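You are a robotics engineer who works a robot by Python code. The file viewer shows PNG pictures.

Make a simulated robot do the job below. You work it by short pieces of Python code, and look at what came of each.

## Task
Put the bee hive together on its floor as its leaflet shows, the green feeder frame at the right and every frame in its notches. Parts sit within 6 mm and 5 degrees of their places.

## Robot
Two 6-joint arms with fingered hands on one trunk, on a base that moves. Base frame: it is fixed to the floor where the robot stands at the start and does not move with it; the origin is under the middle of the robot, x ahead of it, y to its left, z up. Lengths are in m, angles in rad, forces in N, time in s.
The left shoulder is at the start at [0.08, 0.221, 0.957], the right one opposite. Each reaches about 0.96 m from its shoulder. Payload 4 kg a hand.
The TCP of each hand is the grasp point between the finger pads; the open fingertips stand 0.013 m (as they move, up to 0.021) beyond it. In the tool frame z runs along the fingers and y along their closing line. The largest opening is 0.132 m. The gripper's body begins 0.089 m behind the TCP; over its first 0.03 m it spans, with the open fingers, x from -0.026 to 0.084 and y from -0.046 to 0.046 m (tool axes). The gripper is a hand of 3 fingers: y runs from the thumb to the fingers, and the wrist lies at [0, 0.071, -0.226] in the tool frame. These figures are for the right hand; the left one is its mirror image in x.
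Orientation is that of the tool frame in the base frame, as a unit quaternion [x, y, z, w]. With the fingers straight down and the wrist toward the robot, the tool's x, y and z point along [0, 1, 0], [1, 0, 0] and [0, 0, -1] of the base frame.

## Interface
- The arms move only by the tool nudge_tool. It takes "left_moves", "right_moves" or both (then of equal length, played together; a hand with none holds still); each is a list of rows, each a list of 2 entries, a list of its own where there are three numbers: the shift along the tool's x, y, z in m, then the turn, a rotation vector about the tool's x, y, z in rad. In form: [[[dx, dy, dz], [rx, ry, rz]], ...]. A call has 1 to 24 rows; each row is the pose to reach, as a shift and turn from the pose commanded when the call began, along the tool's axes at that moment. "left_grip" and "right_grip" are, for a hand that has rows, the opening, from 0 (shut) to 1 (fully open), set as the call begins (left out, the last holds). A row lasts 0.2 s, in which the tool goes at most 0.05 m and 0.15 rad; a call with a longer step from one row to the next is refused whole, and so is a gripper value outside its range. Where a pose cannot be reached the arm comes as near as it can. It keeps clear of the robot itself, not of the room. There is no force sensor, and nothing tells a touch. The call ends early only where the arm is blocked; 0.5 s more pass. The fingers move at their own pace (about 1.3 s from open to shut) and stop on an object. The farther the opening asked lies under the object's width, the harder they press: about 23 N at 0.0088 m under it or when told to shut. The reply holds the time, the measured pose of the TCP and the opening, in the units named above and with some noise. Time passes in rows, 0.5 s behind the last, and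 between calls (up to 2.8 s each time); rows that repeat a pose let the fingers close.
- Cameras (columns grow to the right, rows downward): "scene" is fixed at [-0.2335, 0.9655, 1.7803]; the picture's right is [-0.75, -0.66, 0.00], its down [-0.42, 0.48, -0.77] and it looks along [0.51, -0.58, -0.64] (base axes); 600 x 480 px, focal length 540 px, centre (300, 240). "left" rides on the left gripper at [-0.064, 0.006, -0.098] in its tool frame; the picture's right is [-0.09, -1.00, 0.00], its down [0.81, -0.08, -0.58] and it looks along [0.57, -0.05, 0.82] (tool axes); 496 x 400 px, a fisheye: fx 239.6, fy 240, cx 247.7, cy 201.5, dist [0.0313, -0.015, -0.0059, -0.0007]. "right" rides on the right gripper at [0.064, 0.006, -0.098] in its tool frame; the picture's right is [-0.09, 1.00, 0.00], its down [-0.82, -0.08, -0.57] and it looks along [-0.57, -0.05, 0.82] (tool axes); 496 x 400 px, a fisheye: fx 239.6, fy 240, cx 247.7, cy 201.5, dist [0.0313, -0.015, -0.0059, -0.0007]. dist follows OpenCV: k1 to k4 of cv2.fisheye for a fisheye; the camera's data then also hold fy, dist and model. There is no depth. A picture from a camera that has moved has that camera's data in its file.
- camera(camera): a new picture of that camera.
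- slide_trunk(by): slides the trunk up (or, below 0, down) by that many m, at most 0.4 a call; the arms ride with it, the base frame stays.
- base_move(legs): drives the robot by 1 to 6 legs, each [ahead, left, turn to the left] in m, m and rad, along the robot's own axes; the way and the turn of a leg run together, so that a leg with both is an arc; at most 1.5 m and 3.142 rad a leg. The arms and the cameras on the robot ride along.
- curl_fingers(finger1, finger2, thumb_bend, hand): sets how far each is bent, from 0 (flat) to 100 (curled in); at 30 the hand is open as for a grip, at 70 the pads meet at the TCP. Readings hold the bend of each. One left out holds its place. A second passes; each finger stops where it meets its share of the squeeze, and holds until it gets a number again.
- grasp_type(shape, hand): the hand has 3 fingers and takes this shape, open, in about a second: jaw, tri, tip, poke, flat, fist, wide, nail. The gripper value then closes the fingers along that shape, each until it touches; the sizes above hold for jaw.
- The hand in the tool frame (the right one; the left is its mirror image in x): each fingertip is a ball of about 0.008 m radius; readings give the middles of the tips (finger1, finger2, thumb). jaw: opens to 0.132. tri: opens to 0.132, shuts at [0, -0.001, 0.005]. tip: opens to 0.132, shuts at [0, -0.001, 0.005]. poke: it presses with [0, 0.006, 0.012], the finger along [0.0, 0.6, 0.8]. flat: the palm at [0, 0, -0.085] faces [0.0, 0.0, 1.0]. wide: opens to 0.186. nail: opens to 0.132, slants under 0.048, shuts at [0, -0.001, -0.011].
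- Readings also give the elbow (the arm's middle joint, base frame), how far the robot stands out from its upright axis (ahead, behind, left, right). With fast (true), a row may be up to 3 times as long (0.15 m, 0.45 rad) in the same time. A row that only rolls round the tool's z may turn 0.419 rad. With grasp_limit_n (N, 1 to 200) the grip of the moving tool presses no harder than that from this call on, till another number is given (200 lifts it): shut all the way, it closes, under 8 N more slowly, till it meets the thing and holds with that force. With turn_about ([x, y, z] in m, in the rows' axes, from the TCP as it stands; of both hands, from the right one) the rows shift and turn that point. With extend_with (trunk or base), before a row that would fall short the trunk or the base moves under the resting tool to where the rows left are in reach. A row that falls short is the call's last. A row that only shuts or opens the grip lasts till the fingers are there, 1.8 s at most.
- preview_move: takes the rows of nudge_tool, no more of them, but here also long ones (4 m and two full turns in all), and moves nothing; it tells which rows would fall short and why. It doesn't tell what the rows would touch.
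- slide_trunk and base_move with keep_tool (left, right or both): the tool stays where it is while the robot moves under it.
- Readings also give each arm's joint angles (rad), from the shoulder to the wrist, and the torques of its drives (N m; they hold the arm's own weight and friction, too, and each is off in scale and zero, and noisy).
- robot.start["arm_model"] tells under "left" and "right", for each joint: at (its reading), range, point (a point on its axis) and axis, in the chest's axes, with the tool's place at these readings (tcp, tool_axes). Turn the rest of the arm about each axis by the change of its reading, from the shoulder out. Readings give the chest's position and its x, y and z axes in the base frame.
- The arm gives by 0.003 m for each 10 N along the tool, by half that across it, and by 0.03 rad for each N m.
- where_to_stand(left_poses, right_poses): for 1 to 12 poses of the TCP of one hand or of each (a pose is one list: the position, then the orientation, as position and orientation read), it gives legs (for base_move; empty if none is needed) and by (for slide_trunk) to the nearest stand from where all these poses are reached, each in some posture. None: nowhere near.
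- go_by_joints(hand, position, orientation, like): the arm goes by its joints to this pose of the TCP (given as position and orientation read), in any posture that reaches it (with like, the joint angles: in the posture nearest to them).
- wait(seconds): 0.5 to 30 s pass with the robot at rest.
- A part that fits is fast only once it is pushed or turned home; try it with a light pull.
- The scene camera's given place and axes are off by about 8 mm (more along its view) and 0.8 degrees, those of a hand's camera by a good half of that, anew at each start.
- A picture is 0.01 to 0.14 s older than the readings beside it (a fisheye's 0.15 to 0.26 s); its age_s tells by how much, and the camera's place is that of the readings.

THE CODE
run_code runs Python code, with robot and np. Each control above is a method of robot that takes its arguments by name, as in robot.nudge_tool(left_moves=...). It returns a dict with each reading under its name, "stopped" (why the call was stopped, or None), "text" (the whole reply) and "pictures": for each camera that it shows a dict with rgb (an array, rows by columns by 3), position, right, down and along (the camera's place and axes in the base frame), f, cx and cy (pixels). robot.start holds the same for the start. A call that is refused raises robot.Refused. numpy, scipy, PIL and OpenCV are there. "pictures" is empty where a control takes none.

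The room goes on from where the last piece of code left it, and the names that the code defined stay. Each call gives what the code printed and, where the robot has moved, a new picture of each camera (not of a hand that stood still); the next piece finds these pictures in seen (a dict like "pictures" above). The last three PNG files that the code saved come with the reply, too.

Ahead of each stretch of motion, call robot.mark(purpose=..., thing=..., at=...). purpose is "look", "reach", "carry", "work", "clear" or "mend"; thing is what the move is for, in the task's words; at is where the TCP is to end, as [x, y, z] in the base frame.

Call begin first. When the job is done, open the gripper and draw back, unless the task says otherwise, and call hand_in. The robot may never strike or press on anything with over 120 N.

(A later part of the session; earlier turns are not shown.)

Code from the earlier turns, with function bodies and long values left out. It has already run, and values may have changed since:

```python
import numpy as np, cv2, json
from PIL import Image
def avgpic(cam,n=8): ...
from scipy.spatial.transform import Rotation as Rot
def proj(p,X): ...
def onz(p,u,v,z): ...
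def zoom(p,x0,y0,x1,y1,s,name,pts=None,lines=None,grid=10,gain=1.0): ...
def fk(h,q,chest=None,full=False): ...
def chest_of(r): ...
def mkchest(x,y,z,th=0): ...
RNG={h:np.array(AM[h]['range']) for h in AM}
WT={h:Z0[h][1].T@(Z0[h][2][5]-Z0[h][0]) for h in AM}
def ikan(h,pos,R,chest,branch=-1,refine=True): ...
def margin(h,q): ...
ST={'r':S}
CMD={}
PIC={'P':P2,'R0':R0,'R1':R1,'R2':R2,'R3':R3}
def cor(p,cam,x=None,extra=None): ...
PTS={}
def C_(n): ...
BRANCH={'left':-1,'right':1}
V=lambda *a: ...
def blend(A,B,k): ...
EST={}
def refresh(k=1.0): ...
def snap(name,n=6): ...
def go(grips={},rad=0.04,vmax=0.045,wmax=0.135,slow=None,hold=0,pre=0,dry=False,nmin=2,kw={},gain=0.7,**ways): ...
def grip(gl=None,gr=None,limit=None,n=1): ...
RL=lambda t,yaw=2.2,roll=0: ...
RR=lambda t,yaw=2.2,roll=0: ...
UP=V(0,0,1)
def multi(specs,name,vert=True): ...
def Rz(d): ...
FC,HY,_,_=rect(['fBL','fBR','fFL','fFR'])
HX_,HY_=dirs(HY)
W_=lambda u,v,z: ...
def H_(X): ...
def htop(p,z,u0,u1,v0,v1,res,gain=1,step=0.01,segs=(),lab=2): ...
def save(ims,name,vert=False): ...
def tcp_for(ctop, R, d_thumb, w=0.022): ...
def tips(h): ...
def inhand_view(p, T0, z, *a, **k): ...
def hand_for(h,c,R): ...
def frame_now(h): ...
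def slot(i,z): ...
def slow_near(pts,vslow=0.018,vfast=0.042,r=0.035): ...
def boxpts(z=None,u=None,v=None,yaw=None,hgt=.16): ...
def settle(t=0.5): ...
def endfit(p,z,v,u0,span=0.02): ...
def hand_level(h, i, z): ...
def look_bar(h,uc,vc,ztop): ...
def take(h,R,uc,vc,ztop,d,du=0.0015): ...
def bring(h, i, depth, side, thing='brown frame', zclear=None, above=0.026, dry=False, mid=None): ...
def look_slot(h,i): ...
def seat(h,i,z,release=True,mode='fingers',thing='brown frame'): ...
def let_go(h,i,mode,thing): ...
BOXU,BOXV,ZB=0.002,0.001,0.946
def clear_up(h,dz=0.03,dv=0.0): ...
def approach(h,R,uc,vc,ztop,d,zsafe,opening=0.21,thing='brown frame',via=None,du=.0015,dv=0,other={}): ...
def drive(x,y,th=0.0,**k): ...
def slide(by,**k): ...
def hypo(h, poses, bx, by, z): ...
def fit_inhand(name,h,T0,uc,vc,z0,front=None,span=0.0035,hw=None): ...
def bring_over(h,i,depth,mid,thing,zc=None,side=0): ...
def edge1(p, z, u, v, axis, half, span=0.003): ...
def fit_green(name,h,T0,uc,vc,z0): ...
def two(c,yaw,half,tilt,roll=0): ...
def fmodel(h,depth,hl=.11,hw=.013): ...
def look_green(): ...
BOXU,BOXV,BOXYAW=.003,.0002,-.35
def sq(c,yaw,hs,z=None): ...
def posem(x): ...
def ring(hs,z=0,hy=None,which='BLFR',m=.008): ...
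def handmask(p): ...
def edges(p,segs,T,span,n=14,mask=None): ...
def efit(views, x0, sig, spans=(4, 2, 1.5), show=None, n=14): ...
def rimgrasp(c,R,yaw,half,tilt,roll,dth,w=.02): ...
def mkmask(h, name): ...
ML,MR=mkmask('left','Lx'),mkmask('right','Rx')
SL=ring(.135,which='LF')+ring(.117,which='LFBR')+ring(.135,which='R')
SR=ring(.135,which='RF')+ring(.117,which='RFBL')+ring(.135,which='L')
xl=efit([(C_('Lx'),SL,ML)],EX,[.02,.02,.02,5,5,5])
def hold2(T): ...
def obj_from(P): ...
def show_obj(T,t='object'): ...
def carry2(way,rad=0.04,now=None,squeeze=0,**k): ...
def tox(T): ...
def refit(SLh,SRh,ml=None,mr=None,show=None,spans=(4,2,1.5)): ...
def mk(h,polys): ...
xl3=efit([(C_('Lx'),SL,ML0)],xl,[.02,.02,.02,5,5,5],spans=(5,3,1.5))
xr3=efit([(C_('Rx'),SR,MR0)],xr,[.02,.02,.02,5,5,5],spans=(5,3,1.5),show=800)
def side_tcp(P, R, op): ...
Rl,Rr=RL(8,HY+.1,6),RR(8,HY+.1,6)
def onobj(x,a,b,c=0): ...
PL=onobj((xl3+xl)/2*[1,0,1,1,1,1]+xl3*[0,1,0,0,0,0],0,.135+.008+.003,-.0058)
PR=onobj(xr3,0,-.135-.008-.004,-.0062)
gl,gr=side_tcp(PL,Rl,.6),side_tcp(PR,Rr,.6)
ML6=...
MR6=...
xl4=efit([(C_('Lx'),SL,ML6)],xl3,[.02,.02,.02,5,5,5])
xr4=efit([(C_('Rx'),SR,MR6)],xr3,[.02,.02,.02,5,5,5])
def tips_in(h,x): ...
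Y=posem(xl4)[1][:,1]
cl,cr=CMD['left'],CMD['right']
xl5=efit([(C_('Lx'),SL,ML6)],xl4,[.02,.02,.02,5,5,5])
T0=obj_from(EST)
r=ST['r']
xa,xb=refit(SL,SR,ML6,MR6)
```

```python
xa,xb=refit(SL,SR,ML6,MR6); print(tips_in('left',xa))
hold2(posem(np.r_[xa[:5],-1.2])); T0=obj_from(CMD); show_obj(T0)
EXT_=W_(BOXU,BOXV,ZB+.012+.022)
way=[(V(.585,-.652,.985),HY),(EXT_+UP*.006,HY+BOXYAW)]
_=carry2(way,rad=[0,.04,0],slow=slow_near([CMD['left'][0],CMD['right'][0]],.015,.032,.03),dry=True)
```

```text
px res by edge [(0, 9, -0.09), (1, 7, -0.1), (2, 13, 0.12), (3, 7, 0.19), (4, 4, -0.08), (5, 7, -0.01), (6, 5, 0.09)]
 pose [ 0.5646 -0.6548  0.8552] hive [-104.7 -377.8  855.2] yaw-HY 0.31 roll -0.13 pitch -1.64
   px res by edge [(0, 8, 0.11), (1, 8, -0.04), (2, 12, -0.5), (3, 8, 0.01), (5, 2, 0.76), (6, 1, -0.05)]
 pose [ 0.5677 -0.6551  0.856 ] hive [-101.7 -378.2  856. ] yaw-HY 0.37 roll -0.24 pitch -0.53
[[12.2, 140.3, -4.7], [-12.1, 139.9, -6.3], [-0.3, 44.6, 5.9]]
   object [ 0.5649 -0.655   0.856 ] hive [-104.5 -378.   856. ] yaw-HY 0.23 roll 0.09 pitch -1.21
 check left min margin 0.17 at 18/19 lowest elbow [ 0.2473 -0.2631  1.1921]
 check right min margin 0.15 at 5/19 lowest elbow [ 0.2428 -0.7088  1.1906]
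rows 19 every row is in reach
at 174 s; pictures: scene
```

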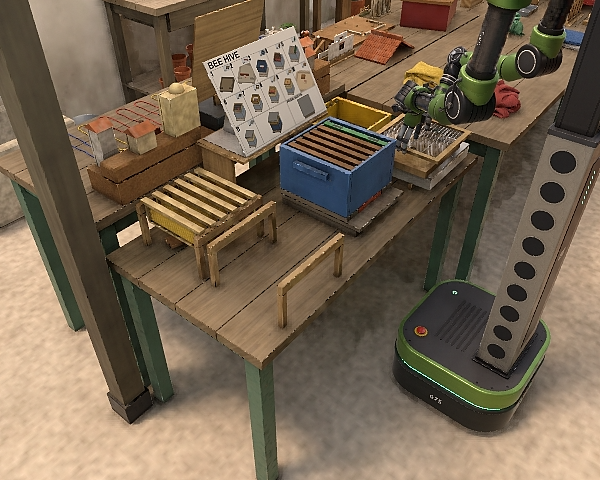

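```python
carry2(way,rad=[0,.04,0],slow=slow_near([CMD['left'][0],CMD['right'][0]],.015,.032,.03),gain=0); settle()
r=ST['r']; print(r['left_fingertips'],r['right_fingertips'])
xa,xb=refit(SL,SR,ML6,MR6); show_obj(obj_from(EST)); print(tips_in('left',xa),tips_in('right',xa))
PS=cor(avgpic('scene',6),'scene'); D=boxpts(); cs=[D[k] for k in ('BL','FL','FR','BR','BL')]
T=posem(xa); L=[(T[0]+T[1]@A,T[0]+T[1]@B) for A,B in ring(.135,m=0)]
multi([(PS,265,85,415,235,5,dict(lines=L+list(zip(cs[:-1],cs[1:])))),(C_('Lx'),100,0,496,400,2,dict(lines=list(zip(cs[:-1],cs[1:])),grid=40))],'a.png',False)
```

```text
t 178.2 rows 19 stopped None chest z 1.5666
   left [ 0.6593 -0.1785  0.9899] err mm [ 2.8  3.4 -1. ] deg [ 0.12 -0.03  0.12] w 0.0799 q [ 0.38  0.2   0.    1.48  0.82 -1.84  1.34]
   right [ 0.6623 -0.3669  0.9872] err mm [-0.4 -1.3 -3.1] deg [-0.27 -0.13  0.28] w 0.0781 q [-0.51  0.3   0.    1.35 -2.47  1.23 -1.22]
   object [ 0.6609 -0.2723  0.984 ] hive [  4.3   1.3 984. ] yaw-HY -1.37 roll 0.62 pitch -0.07
[[-0.0113, 0.0472, 0.0048], [0.012, 0.048, 0.0049], [-0.0003, -0.0476, 0.0045]] [[0.0122, 0.0479, 0.0044], [-0.012, 0.0466, 0.0042], [-0.0004, -0.0486, 0.0036]]
   px res by edge [(0, 9, -0.19), (1, 7, -0.11), (2, 13, 0.11), (3, 7, 0.2), (4, 5, -0.05), (5, 8, -0.08), (6, 5, 0.21)]
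 pose [ 0.6612 -0.2717  0.9837] hive [  4.6   1.8 983.7] yaw-HY -1.00 roll 0.10 pitch -0.28
   px res by edge [(0, 8, -0.01), (1, 8, 0.06), (2, 12, 0.01), (3, 8, -0.05), (5, 1, -0.69)]
 pose [ 0.6675 -0.2726  0.9862] hive [ 10.9   0.8 986.2] yaw-HY -0.99 roll 0.07 pitch 0.79
   object [ 0.661  -0.2722  0.984 ] hive [  4.3   1.4 984. ] yaw-HY -1.46 roll 0.59 pitch 0.01
[[11.2, 140.0, -3.4], [-12.0, 140.3, -5.7], [0.9, 45.7, 7.2]] [[13.1, -142.4, -3.1], [-11.0, -141.5, -4.9], [-1.6, -46.4, 3.6]]
at 179 s; pictures: scene, right, left, a.png
```

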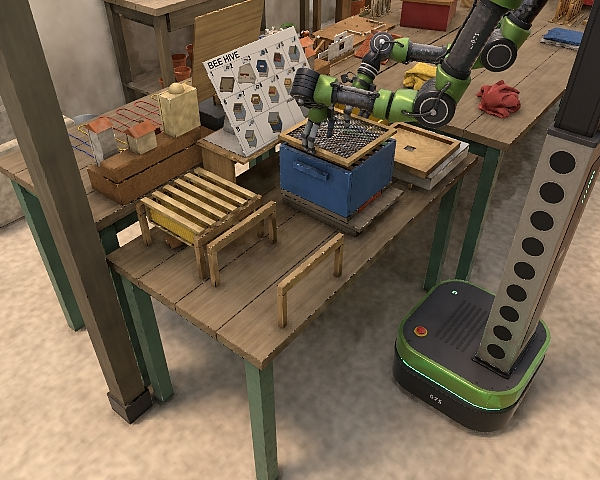

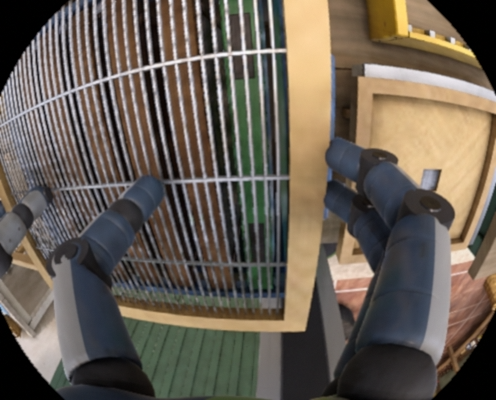

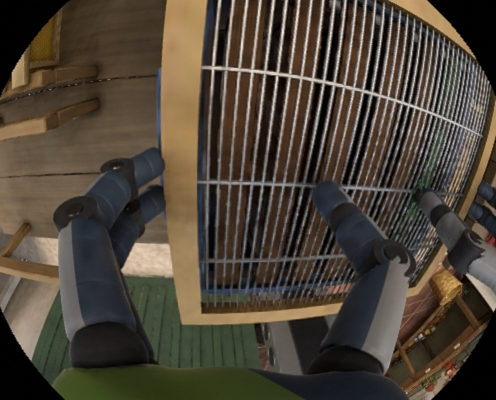

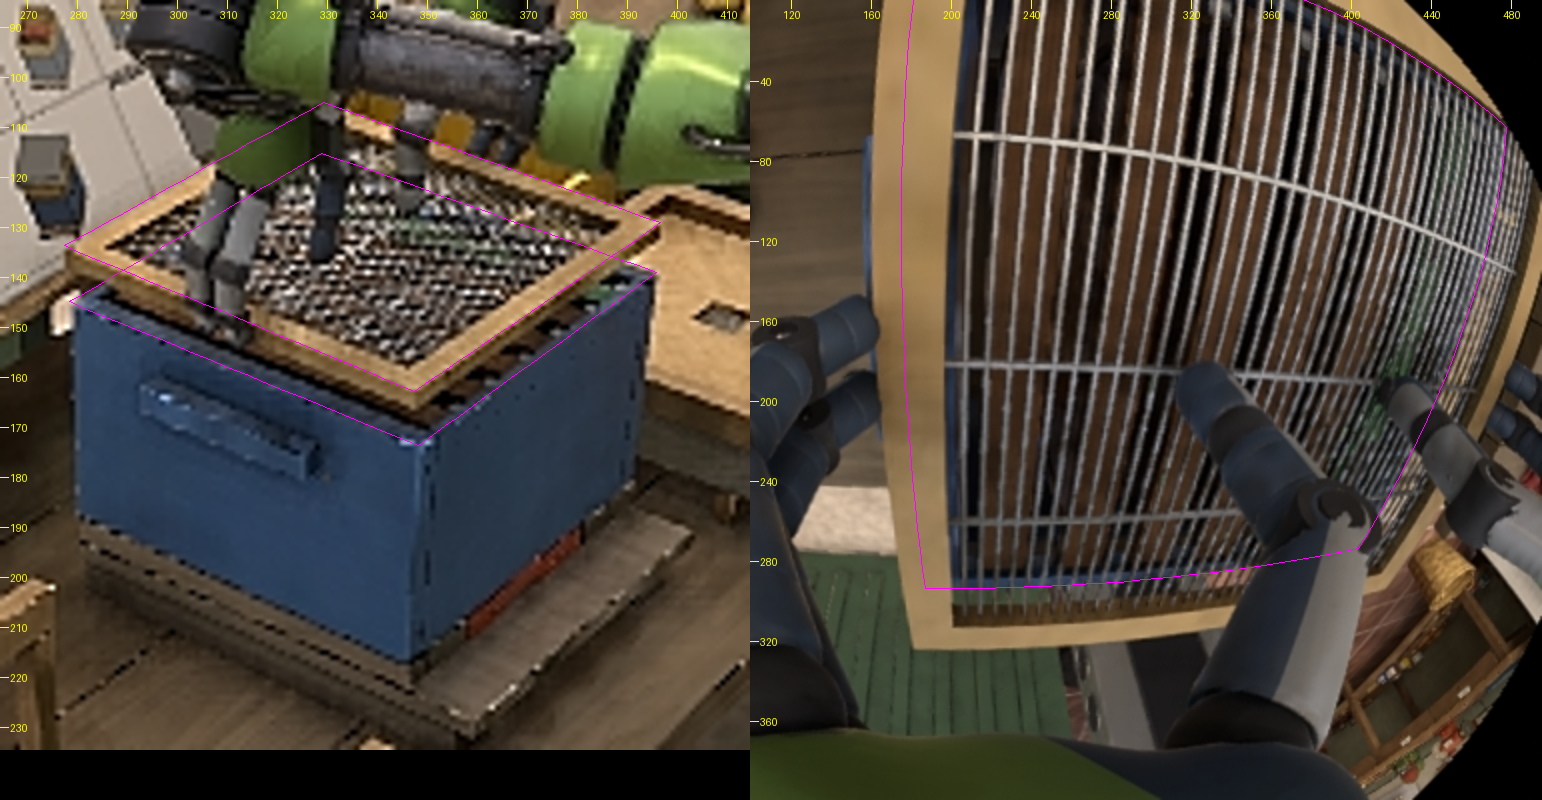

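```python
Tn=posem(np.r_[xa[:4],0.1,0.1]); hold2(Tn)
TG=W_(.0025,.0002,ZB+.012)
carry2([(TG+UP*.010,HY-.3),(TG-UP*.001,HY-.3)],rad=[0,.005,0],now=Tn,vmax=.008,gain=0,squeeze=.0006); settle()
r=ST['r']; print(r['left_fingertips'],r['right_fingertips'])
xa,xb=refit(SL,SR,ML6,MR6); print(tips_in('left',xa),tips_in('right',xa))
PS=cor(avgpic('scene',6),'scene'); zoom(PS,265,85,415,235,7,'a.png')
```

```text
t 180.0 rows 4 stopped None chest z 1.5666
   left [ 0.6547 -0.1799  0.9635] err mm [-0.1  2.5  0. ] deg [ 0.05 -0.11  0.03] w 0.0792 q [ 0.38  0.18  0.    1.43  0.81 -1.78  1.29]
   right [ 0.6614 -0.3672  0.9617] err mm [-0.1  0.1 -0.4] deg [-0.2  -0.03 -0.28] w 0.0789 q [-0.51  0.3   0.    1.27 -2.45  1.18 -1.28]
   object [ 0.6584 -0.2727  0.9578] hive [  1.8   0.9 957.8] yaw-HY 0.23 roll -0.16 pitch -0.07
[[-0.0113, 0.0472, 0.0048], [0.012, 0.048, 0.0049], [-0.0003, -0.0476, 0.0045]] [[0.0122, 0.0479, 0.0044], [-0.0123, 0.0483, 0.0047], [-0.0004, -0.0486, 0.0036]]
   px res by edge [(0, 9, -0.09), (1, 7, -0.1), (2, 13, 0.11), (3, 7, 0.2), (4, 5, -0.02), (5, 6, -0.08), (6, 5, 0.22)]
 pose [ 0.6584 -0.2731  0.9583] hive [  1.8   0.5 958.3] yaw-HY 0.09 roll -0.12 pitch -0.30
   px res by edge [(0, 8, 0.12), (1, 8, -0.09), (2, 12, -0.11), (3, 8, 0.11), (5, 2, 0.2)]
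 pose [ 0.6613 -0.2739  0.959 ] hive [  4.6  -0.3 959. ] yaw-HY 0.19 roll -0.32 pitch 0.57
[[11.4, 139.6, -3.8], [-11.8, 140.2, -6.1], [0.3, 45.4, 6.6]] [[12.7, -141.6, -3.6], [-11.6, -142.1, -6.1], [-0.8, -45.5, 3.4]]
at 180 s; pictures: scene, right, left, a.png
```

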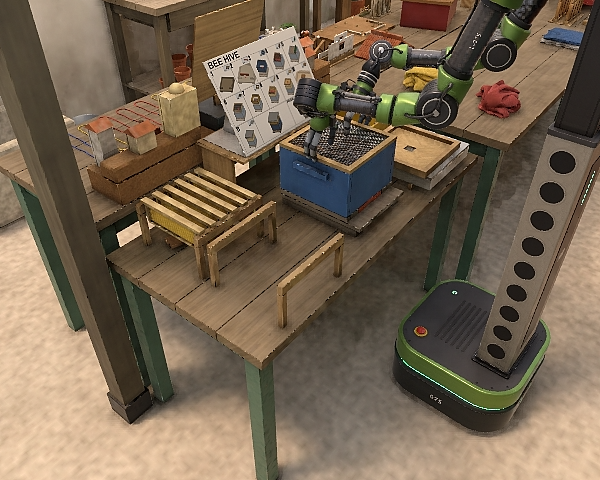

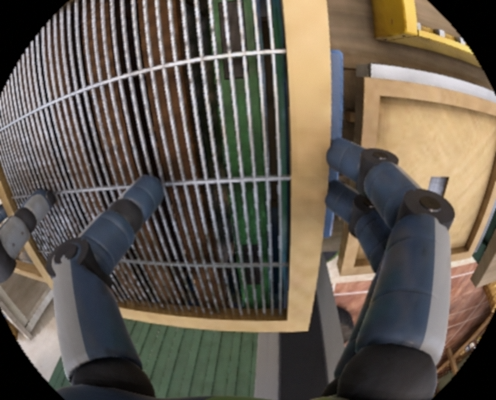

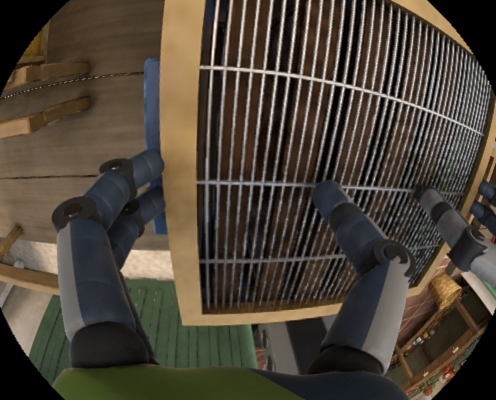

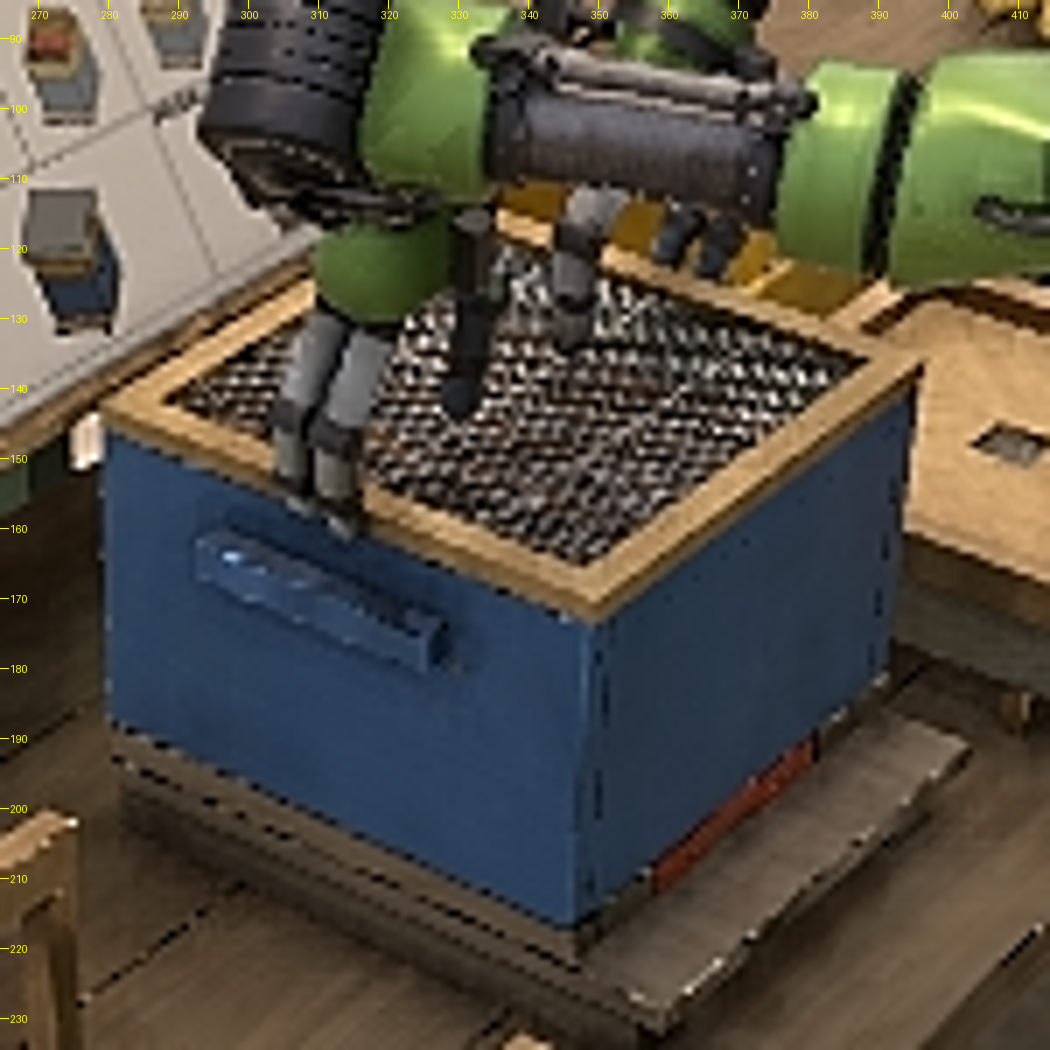

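```python
robot.mark(purpose='clear',thing='queen excluder',at=(CMD['left'][0]+UP*.05).tolist())
grip(gl=.72,gr=.72); refresh(1.0)
snap('Lx'); snap('Rx')
ML7=cv2.dilate(ML6.astype(np.uint8),np.ones((5,35),np.uint8))>0; MR7=cv2.dilate(MR6.astype(np.uint8),np.ones((5,35),np.uint8))>0
xa=efit([(C_('Lx'),SL,ML7)],xa,[.02,.02,.02,5,5,5]); EXF=xa.copy()
print({k:v.round(3).tolist() for k,v in PTS.items()})
PS=cor(avgpic('scene',6),'scene')
YC=V(.912,-.665,.81)
ims=[htop(C_(n),.81,.08,.42,-.58,-.22,.0007,1.2,segs=sq(YC,2.2,.135)+sq(YC,2.2,.117),step=.02) for n in ('Rp','Rx','Lb','Lf')]
save(ims,'a.png')
```

```text
t 182.6 left [ 0.653  -0.1856  0.9654] w 0.0967 [[-0.011, 0.0551, 0.0059], [0.012, 0.0569, 0.0059], [0.0004, -0.0564, 0.0049]] [-3.01, 19.19, -0.21, 7.99, 1.04, -0.41, -0.35]
t 182.6 right [ 0.6631 -0.3666  0.9647] w 0.096 [[0.0116, 0.0555, 0.0062], [-0.0124, 0.0552, 0.0059], [-0.0002, -0.0583, 0.0042]] [-0.81, 16.62, -0.18, 7.34, 0.23, -0.09, 0.1]
   px res by edge [(0, 7, -0.17), (1, 7, -0.09), (2, 8, 0.11), (3, 6, 0.12), (4, 5, -0.02), (5, 8, -0.06), (6, 5, 0.11)]
 pose [ 0.6569 -0.2736  0.9592] hive [  0.2   0.1 959.2] yaw-HY 0.02 roll -0.19 pitch -0.28
{'b0FL': [0.773, -0.532, 0.814], 'bBR': [1.052, -0.793, 0.97], 'bFL': [0.772, -0.532, 0.97], 'bFR': [0.782, -0.803, 0.97], 'fBL': [0.788, -0.134, 0.784], 'fBR': [0.796, -0.404, 0.784], 'fFL': [0.517, -0.143, 0.784], 'fFR': [0.526, -0.413, 0.784], 'fiBL': [0.772, -0.152, 0.784], 'fiBR': [0.778, -0.386, 0.784], 'lFL': [0.468, -0.145, 0.763], 'lFR': [0.478, -0.415, 0.763], 'sLB': [0.537, -0.208, 0.784], 'sLF': [0.52, -0.208, 0.784], 'sRB': [0.541, -0.349, 0.784], 'sRF': [0.524, -0.349, 0.784], 'y0FL': [0.773, -0.535, 0.72], 'gBL': [0.664, 0.233, 0.881], 'gBR': [0.666, 0.213, 0.881], 'gp1': [0.589, 0.214, 0.881], 'gp2':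 [0.589, 0.226, 0.881], 'gp3': [0.629, 0.227, 0.881], 'gp4': [0.63, 0.215, 0.881], 'rBL': [0.724, 0.334, 0.738], 'rBR': [0.725, 0.316, 0.738], 'rFL': [0.587, 0.329, 0.738], 'rFR': [0.588, 0.311, 0.738], 't1': [0.531, 0.404, 0.72], 't2': [0.69, 0.408, 0.72], 't3': [0.851, 0.415, 0.72], 'tBL': [1.005, 0.42, 0.72], 'y1BL': [0.962, 0.289, 0.881], 'y1BR': [0.965, 0.266, 0.881], 'y2BL': [0.964, 0.244, 0.881], 'y2BR': [0.965, 0.224, 0.881], 'r0FL': [0.587, 0.329, 0.72], 'bBL': [1.041, -0.522, 0.97], 'cBL': [0.715, -0.479, 0.818], 'cBR': [0.723, -0.752, 0.818], 'cFL': [0.442, -0.489, 0.818], 'ciBL': [0.696, -0.498, 0.818], 'eBL': [0.695, -0.514, 0.831], 'eFL': [0.423, -0.525, 0.831], 'eFR': [0.433, -0.795, 0.83], 'eiBL': [0.676, -0.536, 0.831], 'eiFL': [0.443, -0.544, 0.831], 'hBL': [0.541, -0.347, 0.828], 'hBR': [0.523, -0.348, 0.829], 'hFL': [0.537, -0.212, 0.828], 'hFR': [0.519, -0.212, 0.831], 'o0FL': [0.425, -0.502, 0.751], 'oBL': [0.731, -0.496, 0.793], 'oBR': [0.742, -0.802, 0.793], 'oFL': [0.425, -0.502, 0.793], 'eBR': [0.705, -0.788, 0.831], 'eiBR': [0.685, -0.768, 0.831], 'eiFR': [0.453, -0.776, 0.831], 'kb0': [1.03, -0.545, 0.965], 'kb1': [1.032, -0.582, 0.965], 'kb2': [1.033, -0.62, 0.965], 'kb3': [1.034, -0.658, 0.965], 'kb3a': [1.029, -0.649, 0.957], 'kb3b': [1.029, -0.667, 0.958], 'kb4': [1.035, -0.695, 0.965], 'kb5': [1.037, -0.733, 0.965], 'kb6': [1.039, -0.771, 0.965], 'kf0': [0.786, -0.554, 0.965], 'kf5': [0.792, -0.742, 0.965], 'kf6': [0.793, -0.78, 0.965]}
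at 183 s; pictures: scene, right, left
```

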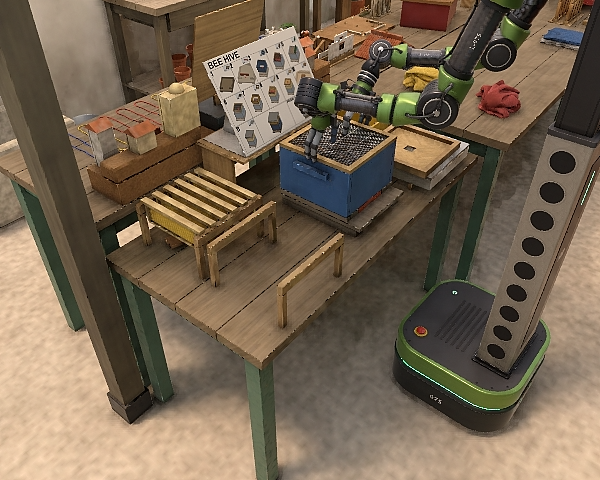

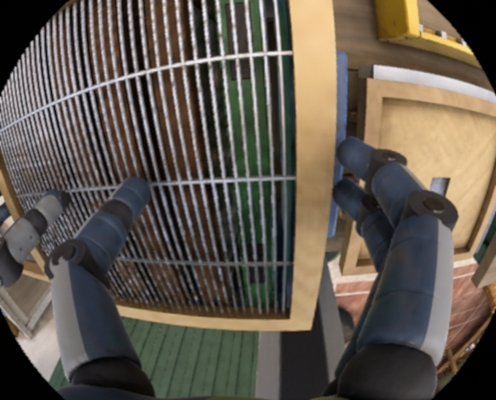

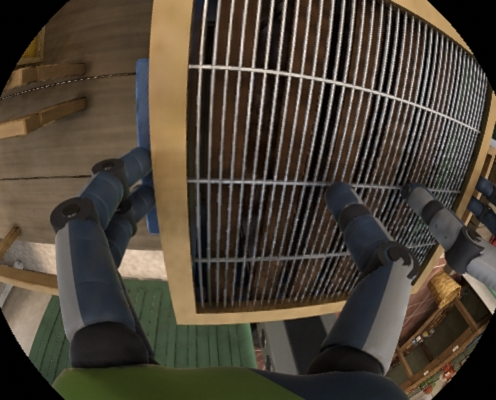

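```python
ims=[htop(C_(n),.81,.08,.42,-.58,-.22,.0007,1.2,segs=sq(YC,2.2,.135)+sq(YC,2.2,.117),step=.02) for n in ('Rp','Lc','Lb')]
save(ims,'a.png'); print(Image.open('a.png').size)
zoom(C_('Rp'),0,170,130,350,5,'b.png')
```

```text
(1554, 485)
at 183 s; pictures: a.png, b.png
```

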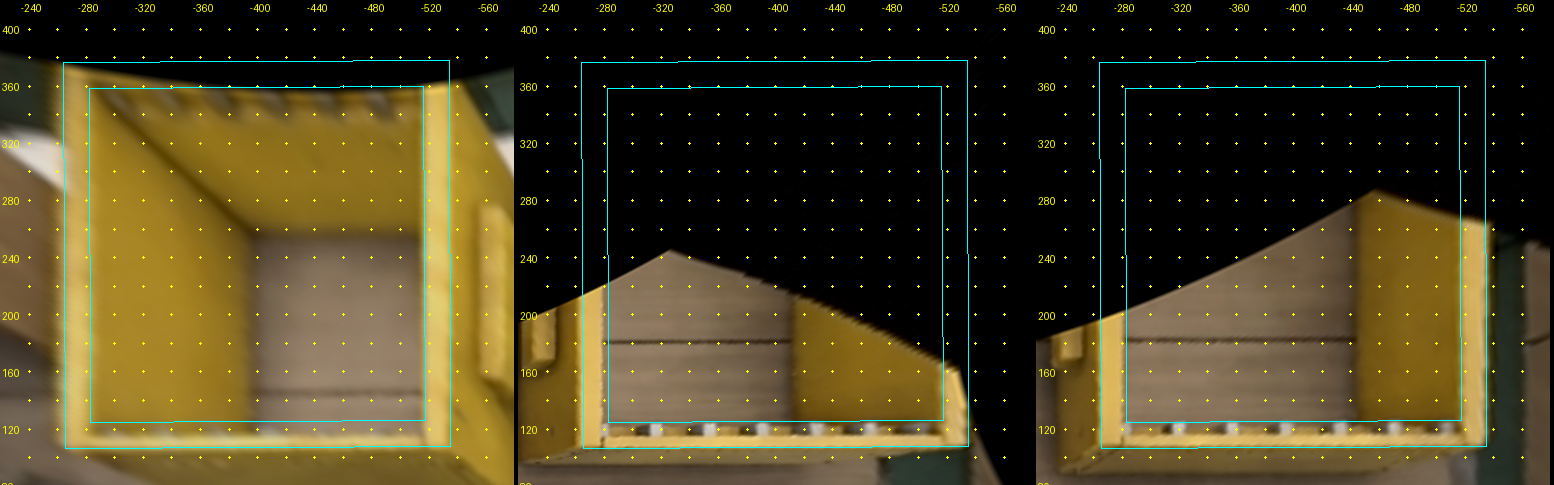

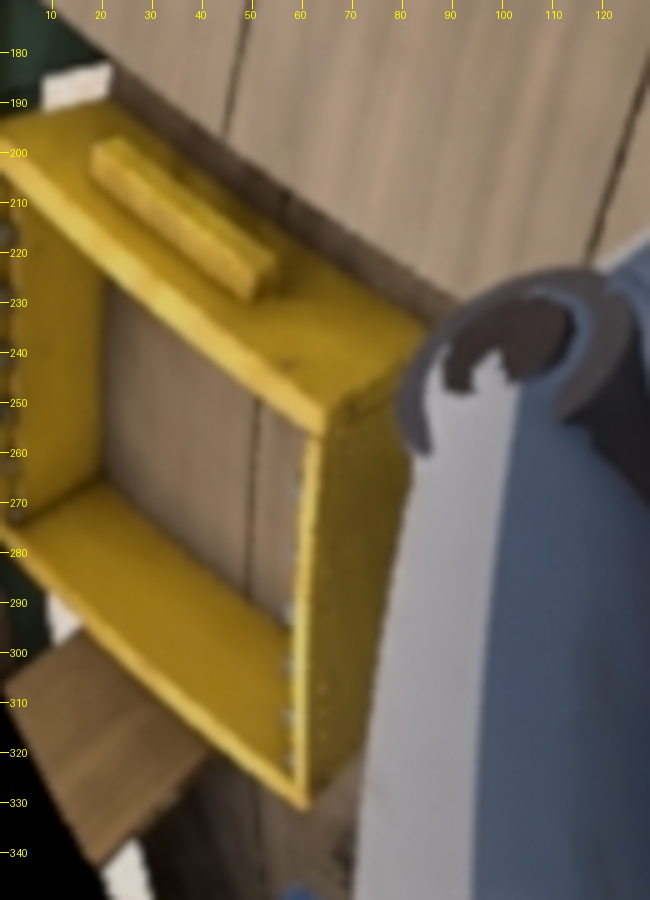

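```python
print(RNG['left'], WT['left'])
print(fk('left',np.array(ST['r']['left_joint angles']),chest_of(ST['r']),True)[2])
# leaflet corners on the scene picture
LF=[V(.82,-.02,.945),V(.836,-.44,.945),V(1.02,-.43,1.19),V(1.0,-.012,1.19)]
P0=cor(PIC['P9'],'scene') if 'P9' in PIC else PS
pics=[n for n in PIC if n[0] in 'LR' and n[1:].isdigit()]
sc=[]
for n in pics:
    q=C_(n); uv=proj(q,np.array(LF[1:3])); 
    if (np.hypot(uv[:,0]-248,uv[:,1]-200)<240).all() and (uv[:,1]>5).all() and (uv[:,1]<390).all(): sc.append(n); print(n,q['position'].round(2),uv.round())
L=list(zip(LF,LF[1:]+LF[:1]))
multi([(cor(PIC['P'],'scene'),180,10,360,200,4,dict(lines=L,grid=20))]+[(C_(n),0,0,496,400,1.6,dict(lines=L,grid=40)) for n in sc[:1]],'a.png',False)
multi([(C_(n),0,0,496,400,1.8,dict(lines=L,grid=40)) for n in sc[1:3]],'b.png',False) if len(sc)>1 else None
```

```text
[[-1.8675  1.8675]
 [-1.1519  2.1642]
 [ 0.      0.    ]
 [ 0.0349  2.5656]
 [-2.8623  2.8623]
 [-2.0071  2.0071]
 [-3.002   3.002 ]] [ 0.      0.0707 -0.2256]
[[ 0.2132 -0.2546  1.6704]
 [ 0.2132 -0.2546  1.5668]
 [ 0.2316 -0.2472  1.4561]
 [ 0.3091 -0.2161  1.2044]
 [ 0.412  -0.175   1.1708]
 [ 0.6278 -0.0886  1.1804]
 [ 0.6347 -0.1397  1.133 ]]
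at 183 s; pictures: a.png
```

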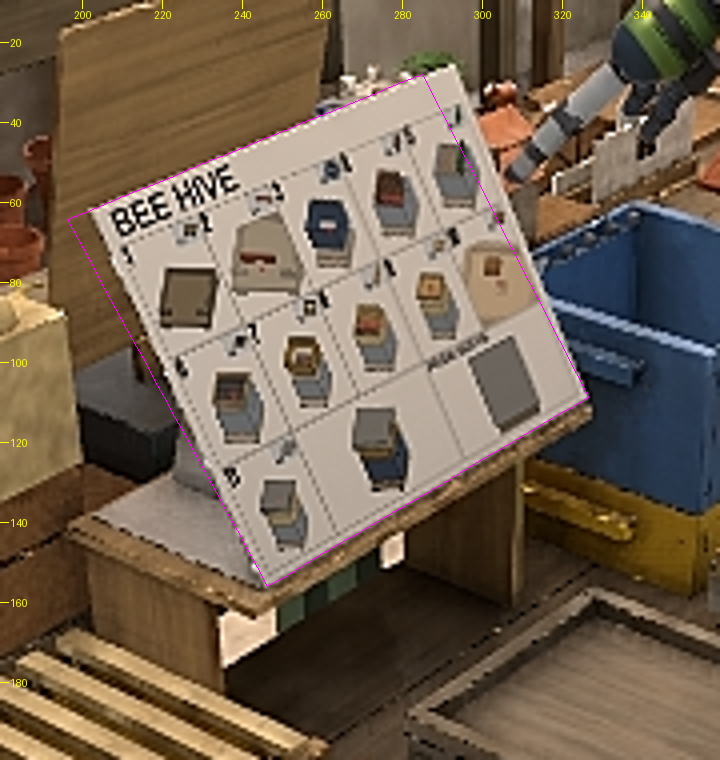

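```python
def sdbox(P,c,R,hs):
    d=np.abs((P-c)@R)-hs; return np.linalg.norm(np.maximum(d,0),axis=-1)+np.minimum(d.max(-1),0)
def obstacles(top):
    RH=Rz(HY); a=np.degrees(np.arctan2(.245,.16))
    return {'hive':(W_(.002,0,(top+.72)/2),RH,V(.135,.135,(top-.72)/2)),
            'leaflet':(V(.908,-.232,1.068),Rz(2.2)@Rot.from_euler('y',-a,degrees=True).as_matrix(),V(.148,.215,.004)),
            'shelf':(V(.915,-.23,.83),Rz(2.2),V(.10,.228,.115))}
def spheres(h,T,ch):
    q=ikan(h,T[0],T[1],ch,BRANCH[h])
    if q is None: return None,None,None
    J=fk(h,q,ch,True)[2]; p,R=T; s=-1 if h=='left' else 1; P=[]; r=[]
    def seg(a,b,ra,rb,n=6):
        for t in np.linspace(0,1,n): P.append(a+(b-a)*t); r.append(ra+(rb-ra)*t)
    seg(J[2],J[3],.06,.065); seg(J[3],J[4],.068,.062); seg(J[4],J[5],.055,.045); seg(J[5],J[5],.06,.06,1); seg(J[5],J[6],.05,.045); seg(J[6],p+R@V(0,0,-.115),.045,.045)
    seg(p+R@V(s*.055,0,-.115),p+R@V(s*.064,0,-.105),.028,.025,2)
    return np.array(P),np.array(r),q
def clear(h,T,ch,top,extra={}):
    P,r,q=spheres(h,T,ch)
    if P is None: return None
    return dict({k:round(float((sdbox(P,*o)-r).min()),3) for k,o in {**obstacles(top),**extra}.items()},m=round(float(margin(h,q)),2),q4=round(float(q[3]),2))
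YP=V(.912,-.665,.80)
for bx,zc in [(.135,1.33),(.135,1.38),(.22,1.40),(.22,1.46),(.28,1.48)]:
    for tilt,roll in [(25,-12),(32,-12),(25,-20)]:
        print(bx,zc,tilt,roll)
        t=two(YP,2.2,.126,tilt,roll); print('   pick',[clear(h,(p,R),mkchest(bx,-.479,zc),.958) for h,p,R in t][0],clear('right',t[1][1:],mkchest(bx,-.479,zc),.958)['q4'] if clear('right',t[1][1:],mkchest(bx,-.479,zc),.958) else None)
        t=two(W_(.002,0,1.06),1.9,.126,tilt,roll)+two(V(.66,-.64,1.06),1.9,.126,tilt,roll); print('   place',[round(margin(h,ikan(h,p,R,mkchest(bx,-.479,1.58),BRANCH[h])),2) for h,p,R in t])
```

```text
0.135 1.33 25 -12
   pick None 0.77
   place [np.float64(0.38), np.float64(-0.11), np.float64(0.77), np.float64(0.31)]
0.135 1.33 32 -12
   pick {'hive': 0.023, 'leaflet': 0.041, 'shelf': 0.031, 'm': 0.54, 'q4': 0.58} 0.9
   place [np.float64(0.5), np.float64(-0.19), np.float64(0.78), np.float64(0.36)]
0.135 1.33 25 -20
   pick None 0.83
   place [np.float64(0.46), np.float64(-0.26), np.float64(0.72), np.float64(0.15)]
0.135 1.38 25 -12
   pick None 0.4
   place [np.float64(0.38), np.float64(-0.11), np.float64(0.77), np.float64(0.31)]
0.135 1.38 32 -12
   pick None 0.65
   place [np.float64(0.5), np.float64(-0.19), np.float64(0.78), np.float64(0.36)]
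0.135 1.38 25 -20
   pick None 0.54
   place [np.float64(0.46), np.float64(-0.26), np.float64(0.72), np.float64(0.15)]
0.22 1.4 25 -12
   pick {'hive': 0.035, 'leaflet': 0.031, 'shelf': 0.031, 'm': 0.75, 'q4': 0.79} 1.05
   place [np.float64(0.33), np.float64(-0.19), np.float64(0.61), np.float64(0.33)]
0.22 1.4 32 -12
   pick {'hive': 0.019, 'leaflet': 0.04, 'shelf': 0.03, 'm': 0.84, 'q4': 0.88} 1.12
   place [np.float64(0.44), np.float64(-0.26), np.float64(0.6), np.float64(0.38)]
0.22 1.4 25 -20
   pick {'hive': 0.055, 'leaflet': 0.058, 'shelf': 0.055, 'm': 0.6, 'q4': 0.64} 1.09
   place [np.float64(0.43), np.float64(-0.22), np.float64(0.68), np.float64(0.17)]
0.22 1.46 25 -12
   pick None 0.74
   place [np.float64(0.33), np.float64(-0.19), np.float64(0.61), np.float64(0.33)]
0.22 1.46 32 -12
   pick {'hive': 0.063, 'leaflet': 0.04, 'shelf': 0.03, 'm': 0.35, 'q4': 0.38} 0.83
   place [np.float64(0.44), np.float64(-0.26), np.float64(0.6), np.float64(0.38)]
0.22 1.46 25 -20
   pick None 0.8
   place [np.float64(0.43), np.float64(-0.22), np.float64(0.68), np.float64(0.17)]
0.28 1.48 25 -12
   pick {'hive': 0.063, 'leaflet': 0.031, 'shelf': 0.031, 'm': 0.67, 'q4': 0.7} 1.0
   place [np.float64(0.29), np.float64(-0.27), np.float64(0.51), np.float64(0.32)]
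0.28 1.48 32 -12
   pick {'hive': 0.05, 'leaflet': 0.04, 'shelf': 0.03, 'm': 0.74, 'q4': 0.77} 1.05
   place [np.float64(0.34), np.float64(-0.16), np.float64(0.5), np.float64(0.32)]
0.28 1.48 25 -20
   pick {'hive': 0.087, 'leaflet': 0.058, 'shelf': 0.055, 'm': 0.49, 'q4': 0.52} 1.04
   place [np.float64(0.31), np.float64(-0.15), np.float64(0.55), np.float64(0.19)]
at 183 s; pictures: none, as the robot has not moved
```

```python
def objposes(h,c,yaw,half,tilt,roll):
    Y=Rz(yaw)@V(0,1,0); return (c+Y*half,RL(tilt,yaw,roll)) if h=='left' else (c-Y*half,RR(tilt,yaw,roll))
bx,by=.226,-.467; zlo,zhi=1.42,1.58
stations=[(YP,zlo),(YP+UP*.04,zlo),(YP+UP*(zhi-zlo),zhi),(V(.80,-.665,1.0),zhi),(V(.66,-.64,1.06),zhi),(V(.655,-.45,1.065),zhi),(W_(.002,0,1.065),zhi),(W_(.002,0,1.035),zhi)]
for h in ('left','right'):
    out=[]
    for tilt in (10,15,20,25,30):
        for roll in (-20,-15,-10,-5,0,5,10):
            ms=[]; cl=[]
            for c,z in stations:
                d=clear(h,objposes(h,c,2,.126,tilt,roll),mkchest(bx,by,z),.958)
                if d is None: ms.append(-9); cl.append(-9); continue
                ms.append(min(d['m'],d['q4']-.3)); cl.append(min(d['hive'],d['leaflet'],d['shelf']))
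            out.append((round(min(ms),2),round(min(cl),3),tilt,roll,int(np.argmin(ms)),int(np.argmin(cl))))
    print(h); [print('  ',o) for o in sorted(out)[::-1] if o[0]>.05]
```

```text
left
   (0.36, 0.038, 30, -15, 5, 0)
   (0.36, 0.024, 30, -10, 5, 0)
   (0.31, 0.024, 25, -10, 6, 0)
   (0.31, 0.01, 30, -5, 6, 0)
   (0.29, 0.039, 25, -15, 0, 0)
   (0.26, 0.054, 30, -20, 0, 0)
   (0.24, 0.008, 25, -5, 6, 0)
   (0.23, 0.016, 20, -10, 6, 0)
   (0.23, -0.002, 30, 0, 6, 0)
   (0.18, -0.005, 25, 0, 6, 0)
   (0.17, -0.001, 20, -5, 6, 0)
   (0.16, -0.017, 30, 5, 6, 0)
   (0.13, 0.034, 20, -15, 0, 0)
   (0.12, 0.055, 25, -20, 0, 0)
   (0.12, -0.016, 20, 0, 6, 0)
   (0.11, -0.009, 15, -5, 6, 0)
   (0.11, -0.015, 25, 5, 6, 0)
   (0.09, -0.03, 30, 10, 6, 0)
   (0.06, -0.026, 20, 5, 6, 0)
   (0.06, -0.026, 15, 0, 6, 0)
right
   (0.16, 0.131, 30, 5, 4, 7)
   (0.12, 0.14, 20, 0, 4, 7)
   (0.12, 0.136, 25, 5, 4, 7)
   (0.09, 0.13, 30, 10, 4, 7)
   (0.08, 0.143, 15, -5, 6, 7)
   (0.08, 0.136, 25, 0, 6, 7)
   (0.07, 0.143, 15, 0, 4, 7)
   (0.07, 0.14, 20, 5, 4, 7)
   (0.06, 0.135, 25, 10, 4, 7)
at 183 s; pictures: none, as the robot has not moved
```

```python
cl,cr=CMD['left'],CMD['right']
go(left=[(cl[0]+HY_*.005+UP*.006,cl[1]),(cl[0]+HY_*.004+UP*.035,cl[1])],right=[(cr[0]-HY_*.002+UP*.006,cr[1]),(cr[0]+UP*.035-HY_*.01,cr[1])],rad=[0,.004,0],vmax=.016)
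YL,YR=RL(27,2.2,-15),RR(25,2.2,3)
Yd=Rz(2.2)@V(0,1,0)
b=ST['r']['robot x, y, heading']; DB=V(.22-b[0],-.466-b[1],1.42-ST['r']['chest position'][2])
hl=YC+Yd*.126+UP*.03-DB; hr=YC-Yd*.126+UP*.03-DB; print(hl,hr,DB)
cl,cr=CMD['left'],CMD['right']
wl=[(V(.665,-.42,1.015),blend(cl,(hl,YL),.6)[1]),(V(.72,-.545,1.005),YL),(hl,YL)]
wr=[(V(.675,-.65,1.015),blend(cr,(hr,YR),.6)[1]),(V(.73,-.785,1.005),YR),(hr,YR)]
kw_=dict(left=wl,right=wr,rad=[0,.06,.06,0],grips={'left':.33,'right':.33})
rows=go(**kw_,dry=True)
ch=chest_of(ST['r'])
for T,Tr in list(zip(rows['left'],rows['right']))[::2]: print(T[0].round(3),Tr[0].round(3),clear('left',T,ch,.958),clear('right',Tr,ch,.958)['m'])
```

```text
t 183.8 rows 3 stopped None chest z 1.5666
   left [ 0.6528 -0.1821  0.9998] err mm [-0.1 -0.5 -0.6] deg [ 0.06  0.03 -0.  ] w 0.0957 q [ 0.38  0.18  0.    1.54  0.84 -1.85  1.37]
   right [ 0.6618 -0.3768  0.998 ] err mm [-1.7 -0.2 -1.6] deg [0.13 0.01 0.02] w 0.096 q [-0.49  0.28  0.    1.4  -2.47  1.28 -1.22]
[ 0.8157 -0.5506  0.9866] [ 0.8253 -0.8024  0.9866] [ 0.0915  0.0115 -0.1466]
 check left min margin 0.19 at 0/13 lowest elbow [ 0.2596 -0.2589  1.1928]
 check right min margin 0.37 at 8/13 lowest elbow [ 0.2752 -0.6958  1.1944]
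rows 13 every row is in reach
[ 0.654 -0.199  1.001] [ 0.663 -0.395  1.   ] {'hive': 0.112, 'leaflet': 0.163, 'shelf': 0.174, 'm': 0.19, 'q4': 1.57} 0.4
[ 0.657 -0.27   1.006] [ 0.667 -0.473  1.004] {'hive': 0.116, 'leaflet': 0.174, 'shelf': 0.184, 'm': 0.36, 'q4': 1.7} 0.43
[ 0.662 -0.352  1.011] [ 0.671 -0.563  1.01 ] {'hive': 0.119, 'leaflet': 0.185, 'shelf': 0.196, 'm': 0.56, 'q4': 1.77} 0.47
[ 0.674 -0.432  1.013] [ 0.681 -0.652  1.013] {'hive': 0.122, 'leaflet': 0.187, 'shelf': 0.199, 'm': 0.73, 'q4': 1.72} 0.42
[ 0.705 -0.507  1.008] [ 0.71  -0.736  1.009] {'hive': 0.151, 'leaflet': 0.183, 'shelf': 0.195, 'm': 0.89, 'q4': 1.52} 0.37
[ 0.769 -0.547  0.996] [ 0.775 -0.792  0.996] {'hive': 0.175, 'leaflet': 0.16, 'shelf': 0.172, 'm': 0.98, 'q4': 1.15} 0.43
[ 0.816 -0.551  0.987] [ 0.825 -0.802  0.987] {'hive': 0.173, 'leaflet': 0.134, 'shelf': 0.149, 'm': 0.83, 'q4': 0.87} 0.52
at 184 s; pictures: scene, right, left
```

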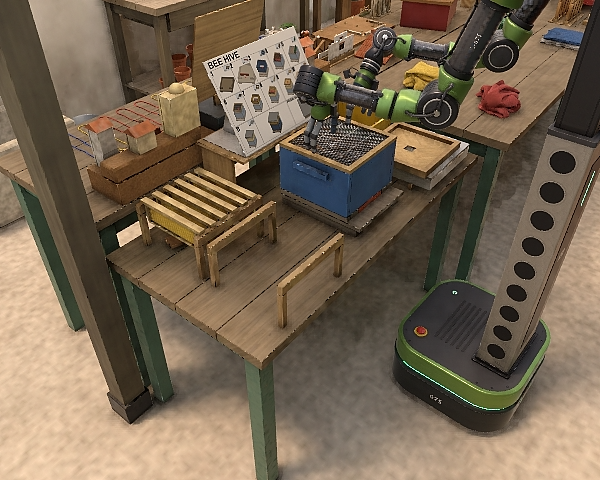

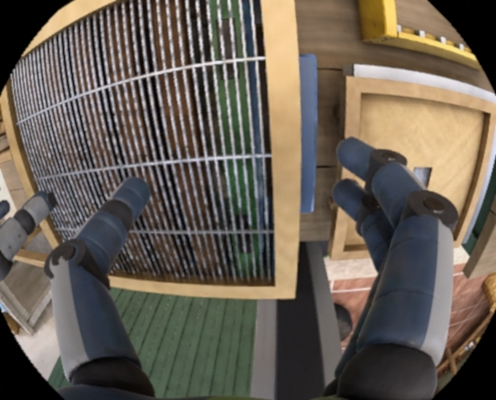

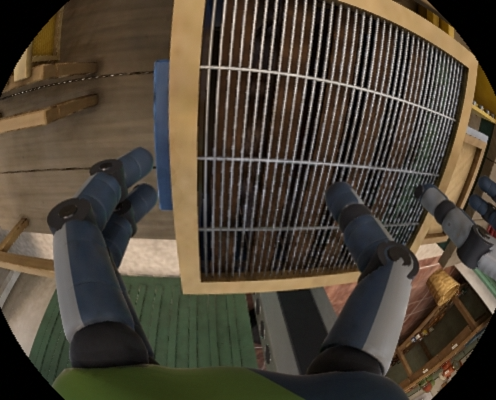

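```python
snap('Lx'); xa=efit([(C_('Lx'),SL,ML7)],EXF,[.02,.02,.02,5,5,5])
robot.mark(purpose='reach',thing='yellow super box',at=(YC+Yd*.126-UP*.012).tolist())
go(**kw_)
if ST['ok']:
    drive(.22,-.466); settle(); snap('Ly'); snap('Ry')
    YS=ring(.135,which='LRB')+ring(.135,hy=.117,which='LR',m=.02)+ring(.127,hy=.117,which='BF')
    xy=efit([(C_('Ly'),YS,ML),(C_('Ry'),YS,MR)],[*YC,2.2,0,0],[.02,.02,.02,5,1,1],show=800)
```

```text
px res by edge [(0, 6, -0.08), (1, 7, -0.1), (2, 8, 0.11), (3, 7, 0.2), (4, 8, 0.0), (5, 8, -0.09), (6, 9, 0.11)]
 pose [ 0.6576 -0.2735  0.959 ] hive [  1.    0.1 959. ] yaw-HY 0.04 roll -0.06 pitch -0.31
t 187.8 rows 13 stopped None chest z 1.5668
   left [ 0.8179 -0.5514  0.9854] err mm [ 2.3 -0.8 -1.2] deg [ 0.11  0.22 -0.17] w 0.0437 q [-0.54  0.59  0.    0.86  0.18 -0.84  1.95]
   right [ 0.8267 -0.8002  0.9854] err mm [ 1.3  2.2 -1.2] deg [0.26 0.13 0.06] w 0.0427 q [ 0.36  0.51  0.    0.97 -2.29  1.48 -2.22]
base [0.2258, -0.4663, 0.008] stopped None []
   px res by edge [(0, 12, -0.78), (1, 14, -0.32), (2, 14, 0.4), (3, 3, 1.1), (4, 14, 0.07), (5, 14, 0.21), (6, 5, -0.15)]
   px res by edge [(0, 9, 0.0), (1, 9, 0.59), (2, 14, -0.11), (3, 9, 0.31), (4, 14, 0.07), (5, 14, -0.31), (6, 7, -0.93)]
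 pose [ 0.9118 -0.6628  0.8113] hive [ 242.  -397.5  811.3] yaw-HY 0.13 roll 0.19 pitch 0.09
at 190 s; pictures: scene, right, left, a.png
```

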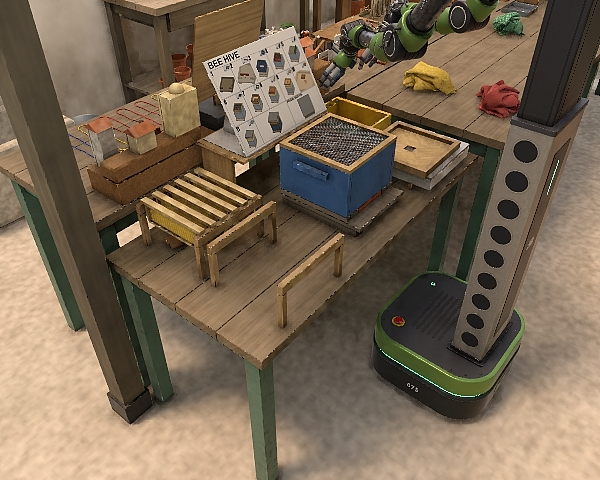

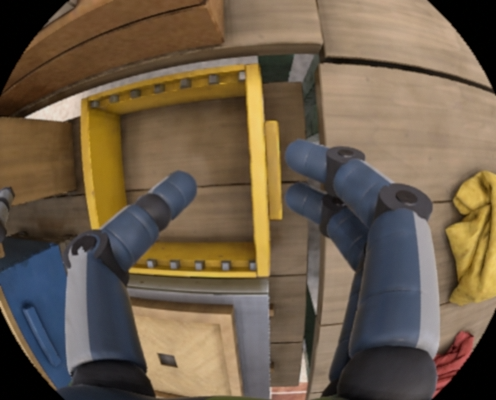

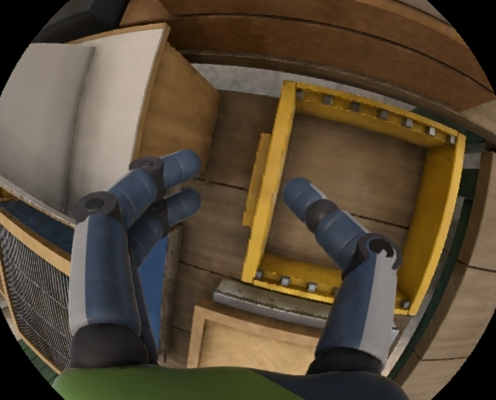

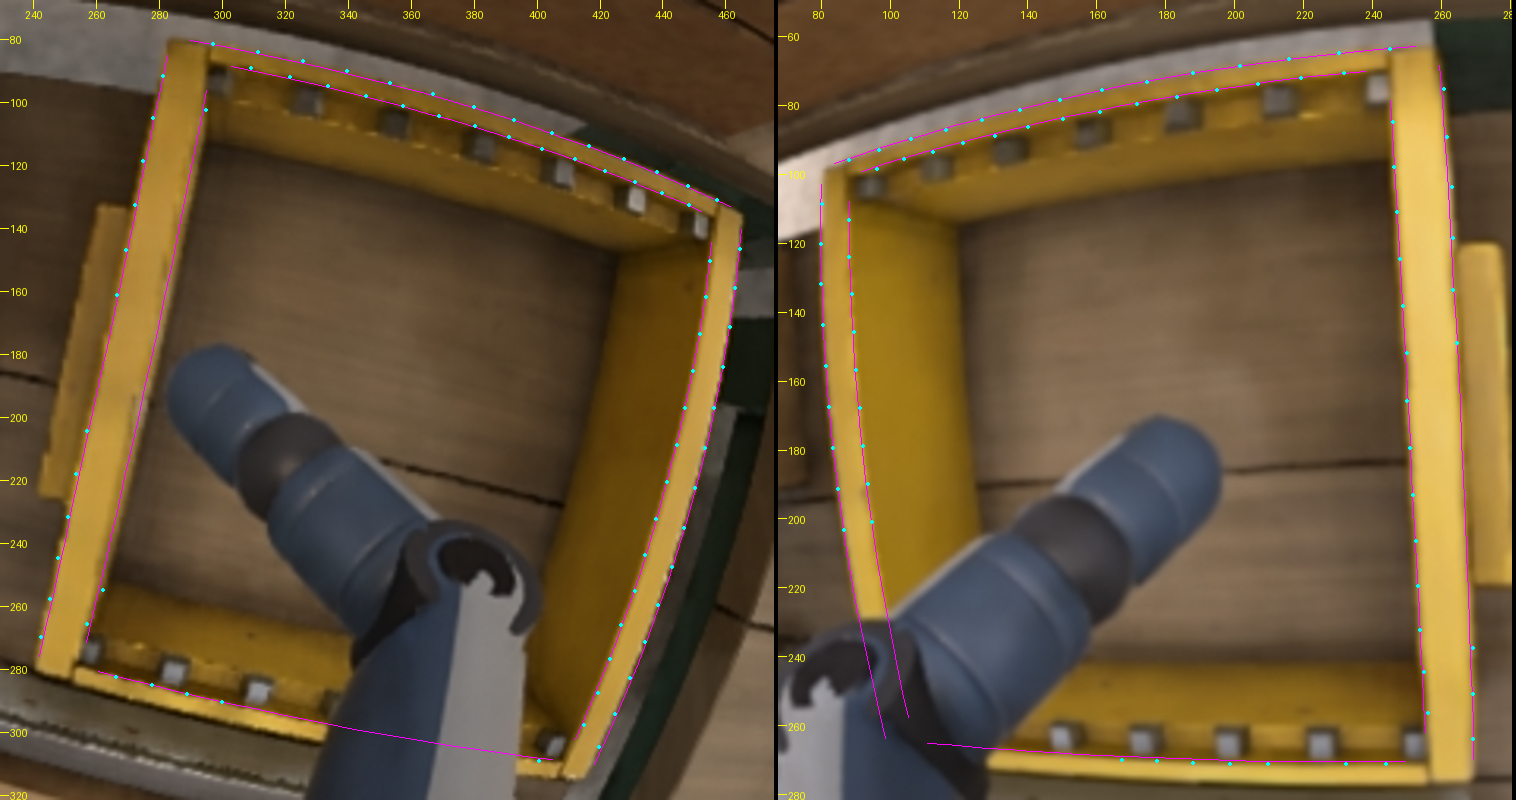

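```python
q=C_('Ly')
for z in (.935,.945): print([onz(q,u,v,z).round(3) for u,v in [(168,25),(150,95),(132,160)]],[onz(q,u,v,.72).round(3) for u,v in [(220,92),(208,165)]])
q=C_('Ry')
for d in (.02,.03,.04): print(d,np.linalg.norm(onz(q,272,120.5,.8113-d)-onz(q,276,218.5,.8113-d)).round(4),H_(onz(q,280,170,.8113-d)).round(4))
print(tips('left')*1000,tips('right')*1000)
ch=chest_of(ST['r']); ch2=(ch[0]-UP*.147,ch[1])
for dz in (0,.042): print(clear('left',(EST['left'][0]-UP*(.147+dz),EST['left'][1]),ch2,.959))
zoom(C_('Rp'),0,180,90,270,9,'a.png',lines=[(onobj(xy,-.06,-.135-w,-d),onobj(xy,.06,-.135-w,-d)) for d,w in ((0,0),(.025,0),(.025,.016))])
```

```text
[array([ 1.036, -0.426,  0.935]), array([ 0.965, -0.431,  0.935]), array([ 0.907, -0.428,  0.935])] [array([ 1.036, -0.409,  0.72 ]), array([ 0.908, -0.42 ,  0.72 ])]
[array([ 1.029, -0.434,  0.945]), array([ 0.963, -0.439,  0.945]), array([ 0.909, -0.436,  0.945])] [array([ 1.036, -0.409,  0.72 ]), array([ 0.908, -0.42 ,  0.72 ])]
0.02 0.1262 [ 0.2427 -0.5506  0.7913]
0.03 0.1303 [ 0.2421 -0.551   0.7813]
0.04 0.1345 [ 0.2416 -0.5514  0.7713]
[[ 253.9403 -243.467   993.99  ]
 [ 233.4211 -244.5303  982.9437]
 [ 251.4787 -302.5615  974.7436]] [[ 260.7587 -552.6885  983.0468]
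 [ 237.7755 -551.7115  974.1212]
 [ 246.7675 -491.4075  983.2127]]
{'hive': 0.058, 'leaflet': 0.056, 'shelf': 0.062, 'm': 0.81, 'q4': 0.85}
{'hive': 0.058, 'leaflet': 0.041, 'shelf': 0.036, 'm': 0.55, 'q4': 0.58}
at 190 s; pictures: a.png
```

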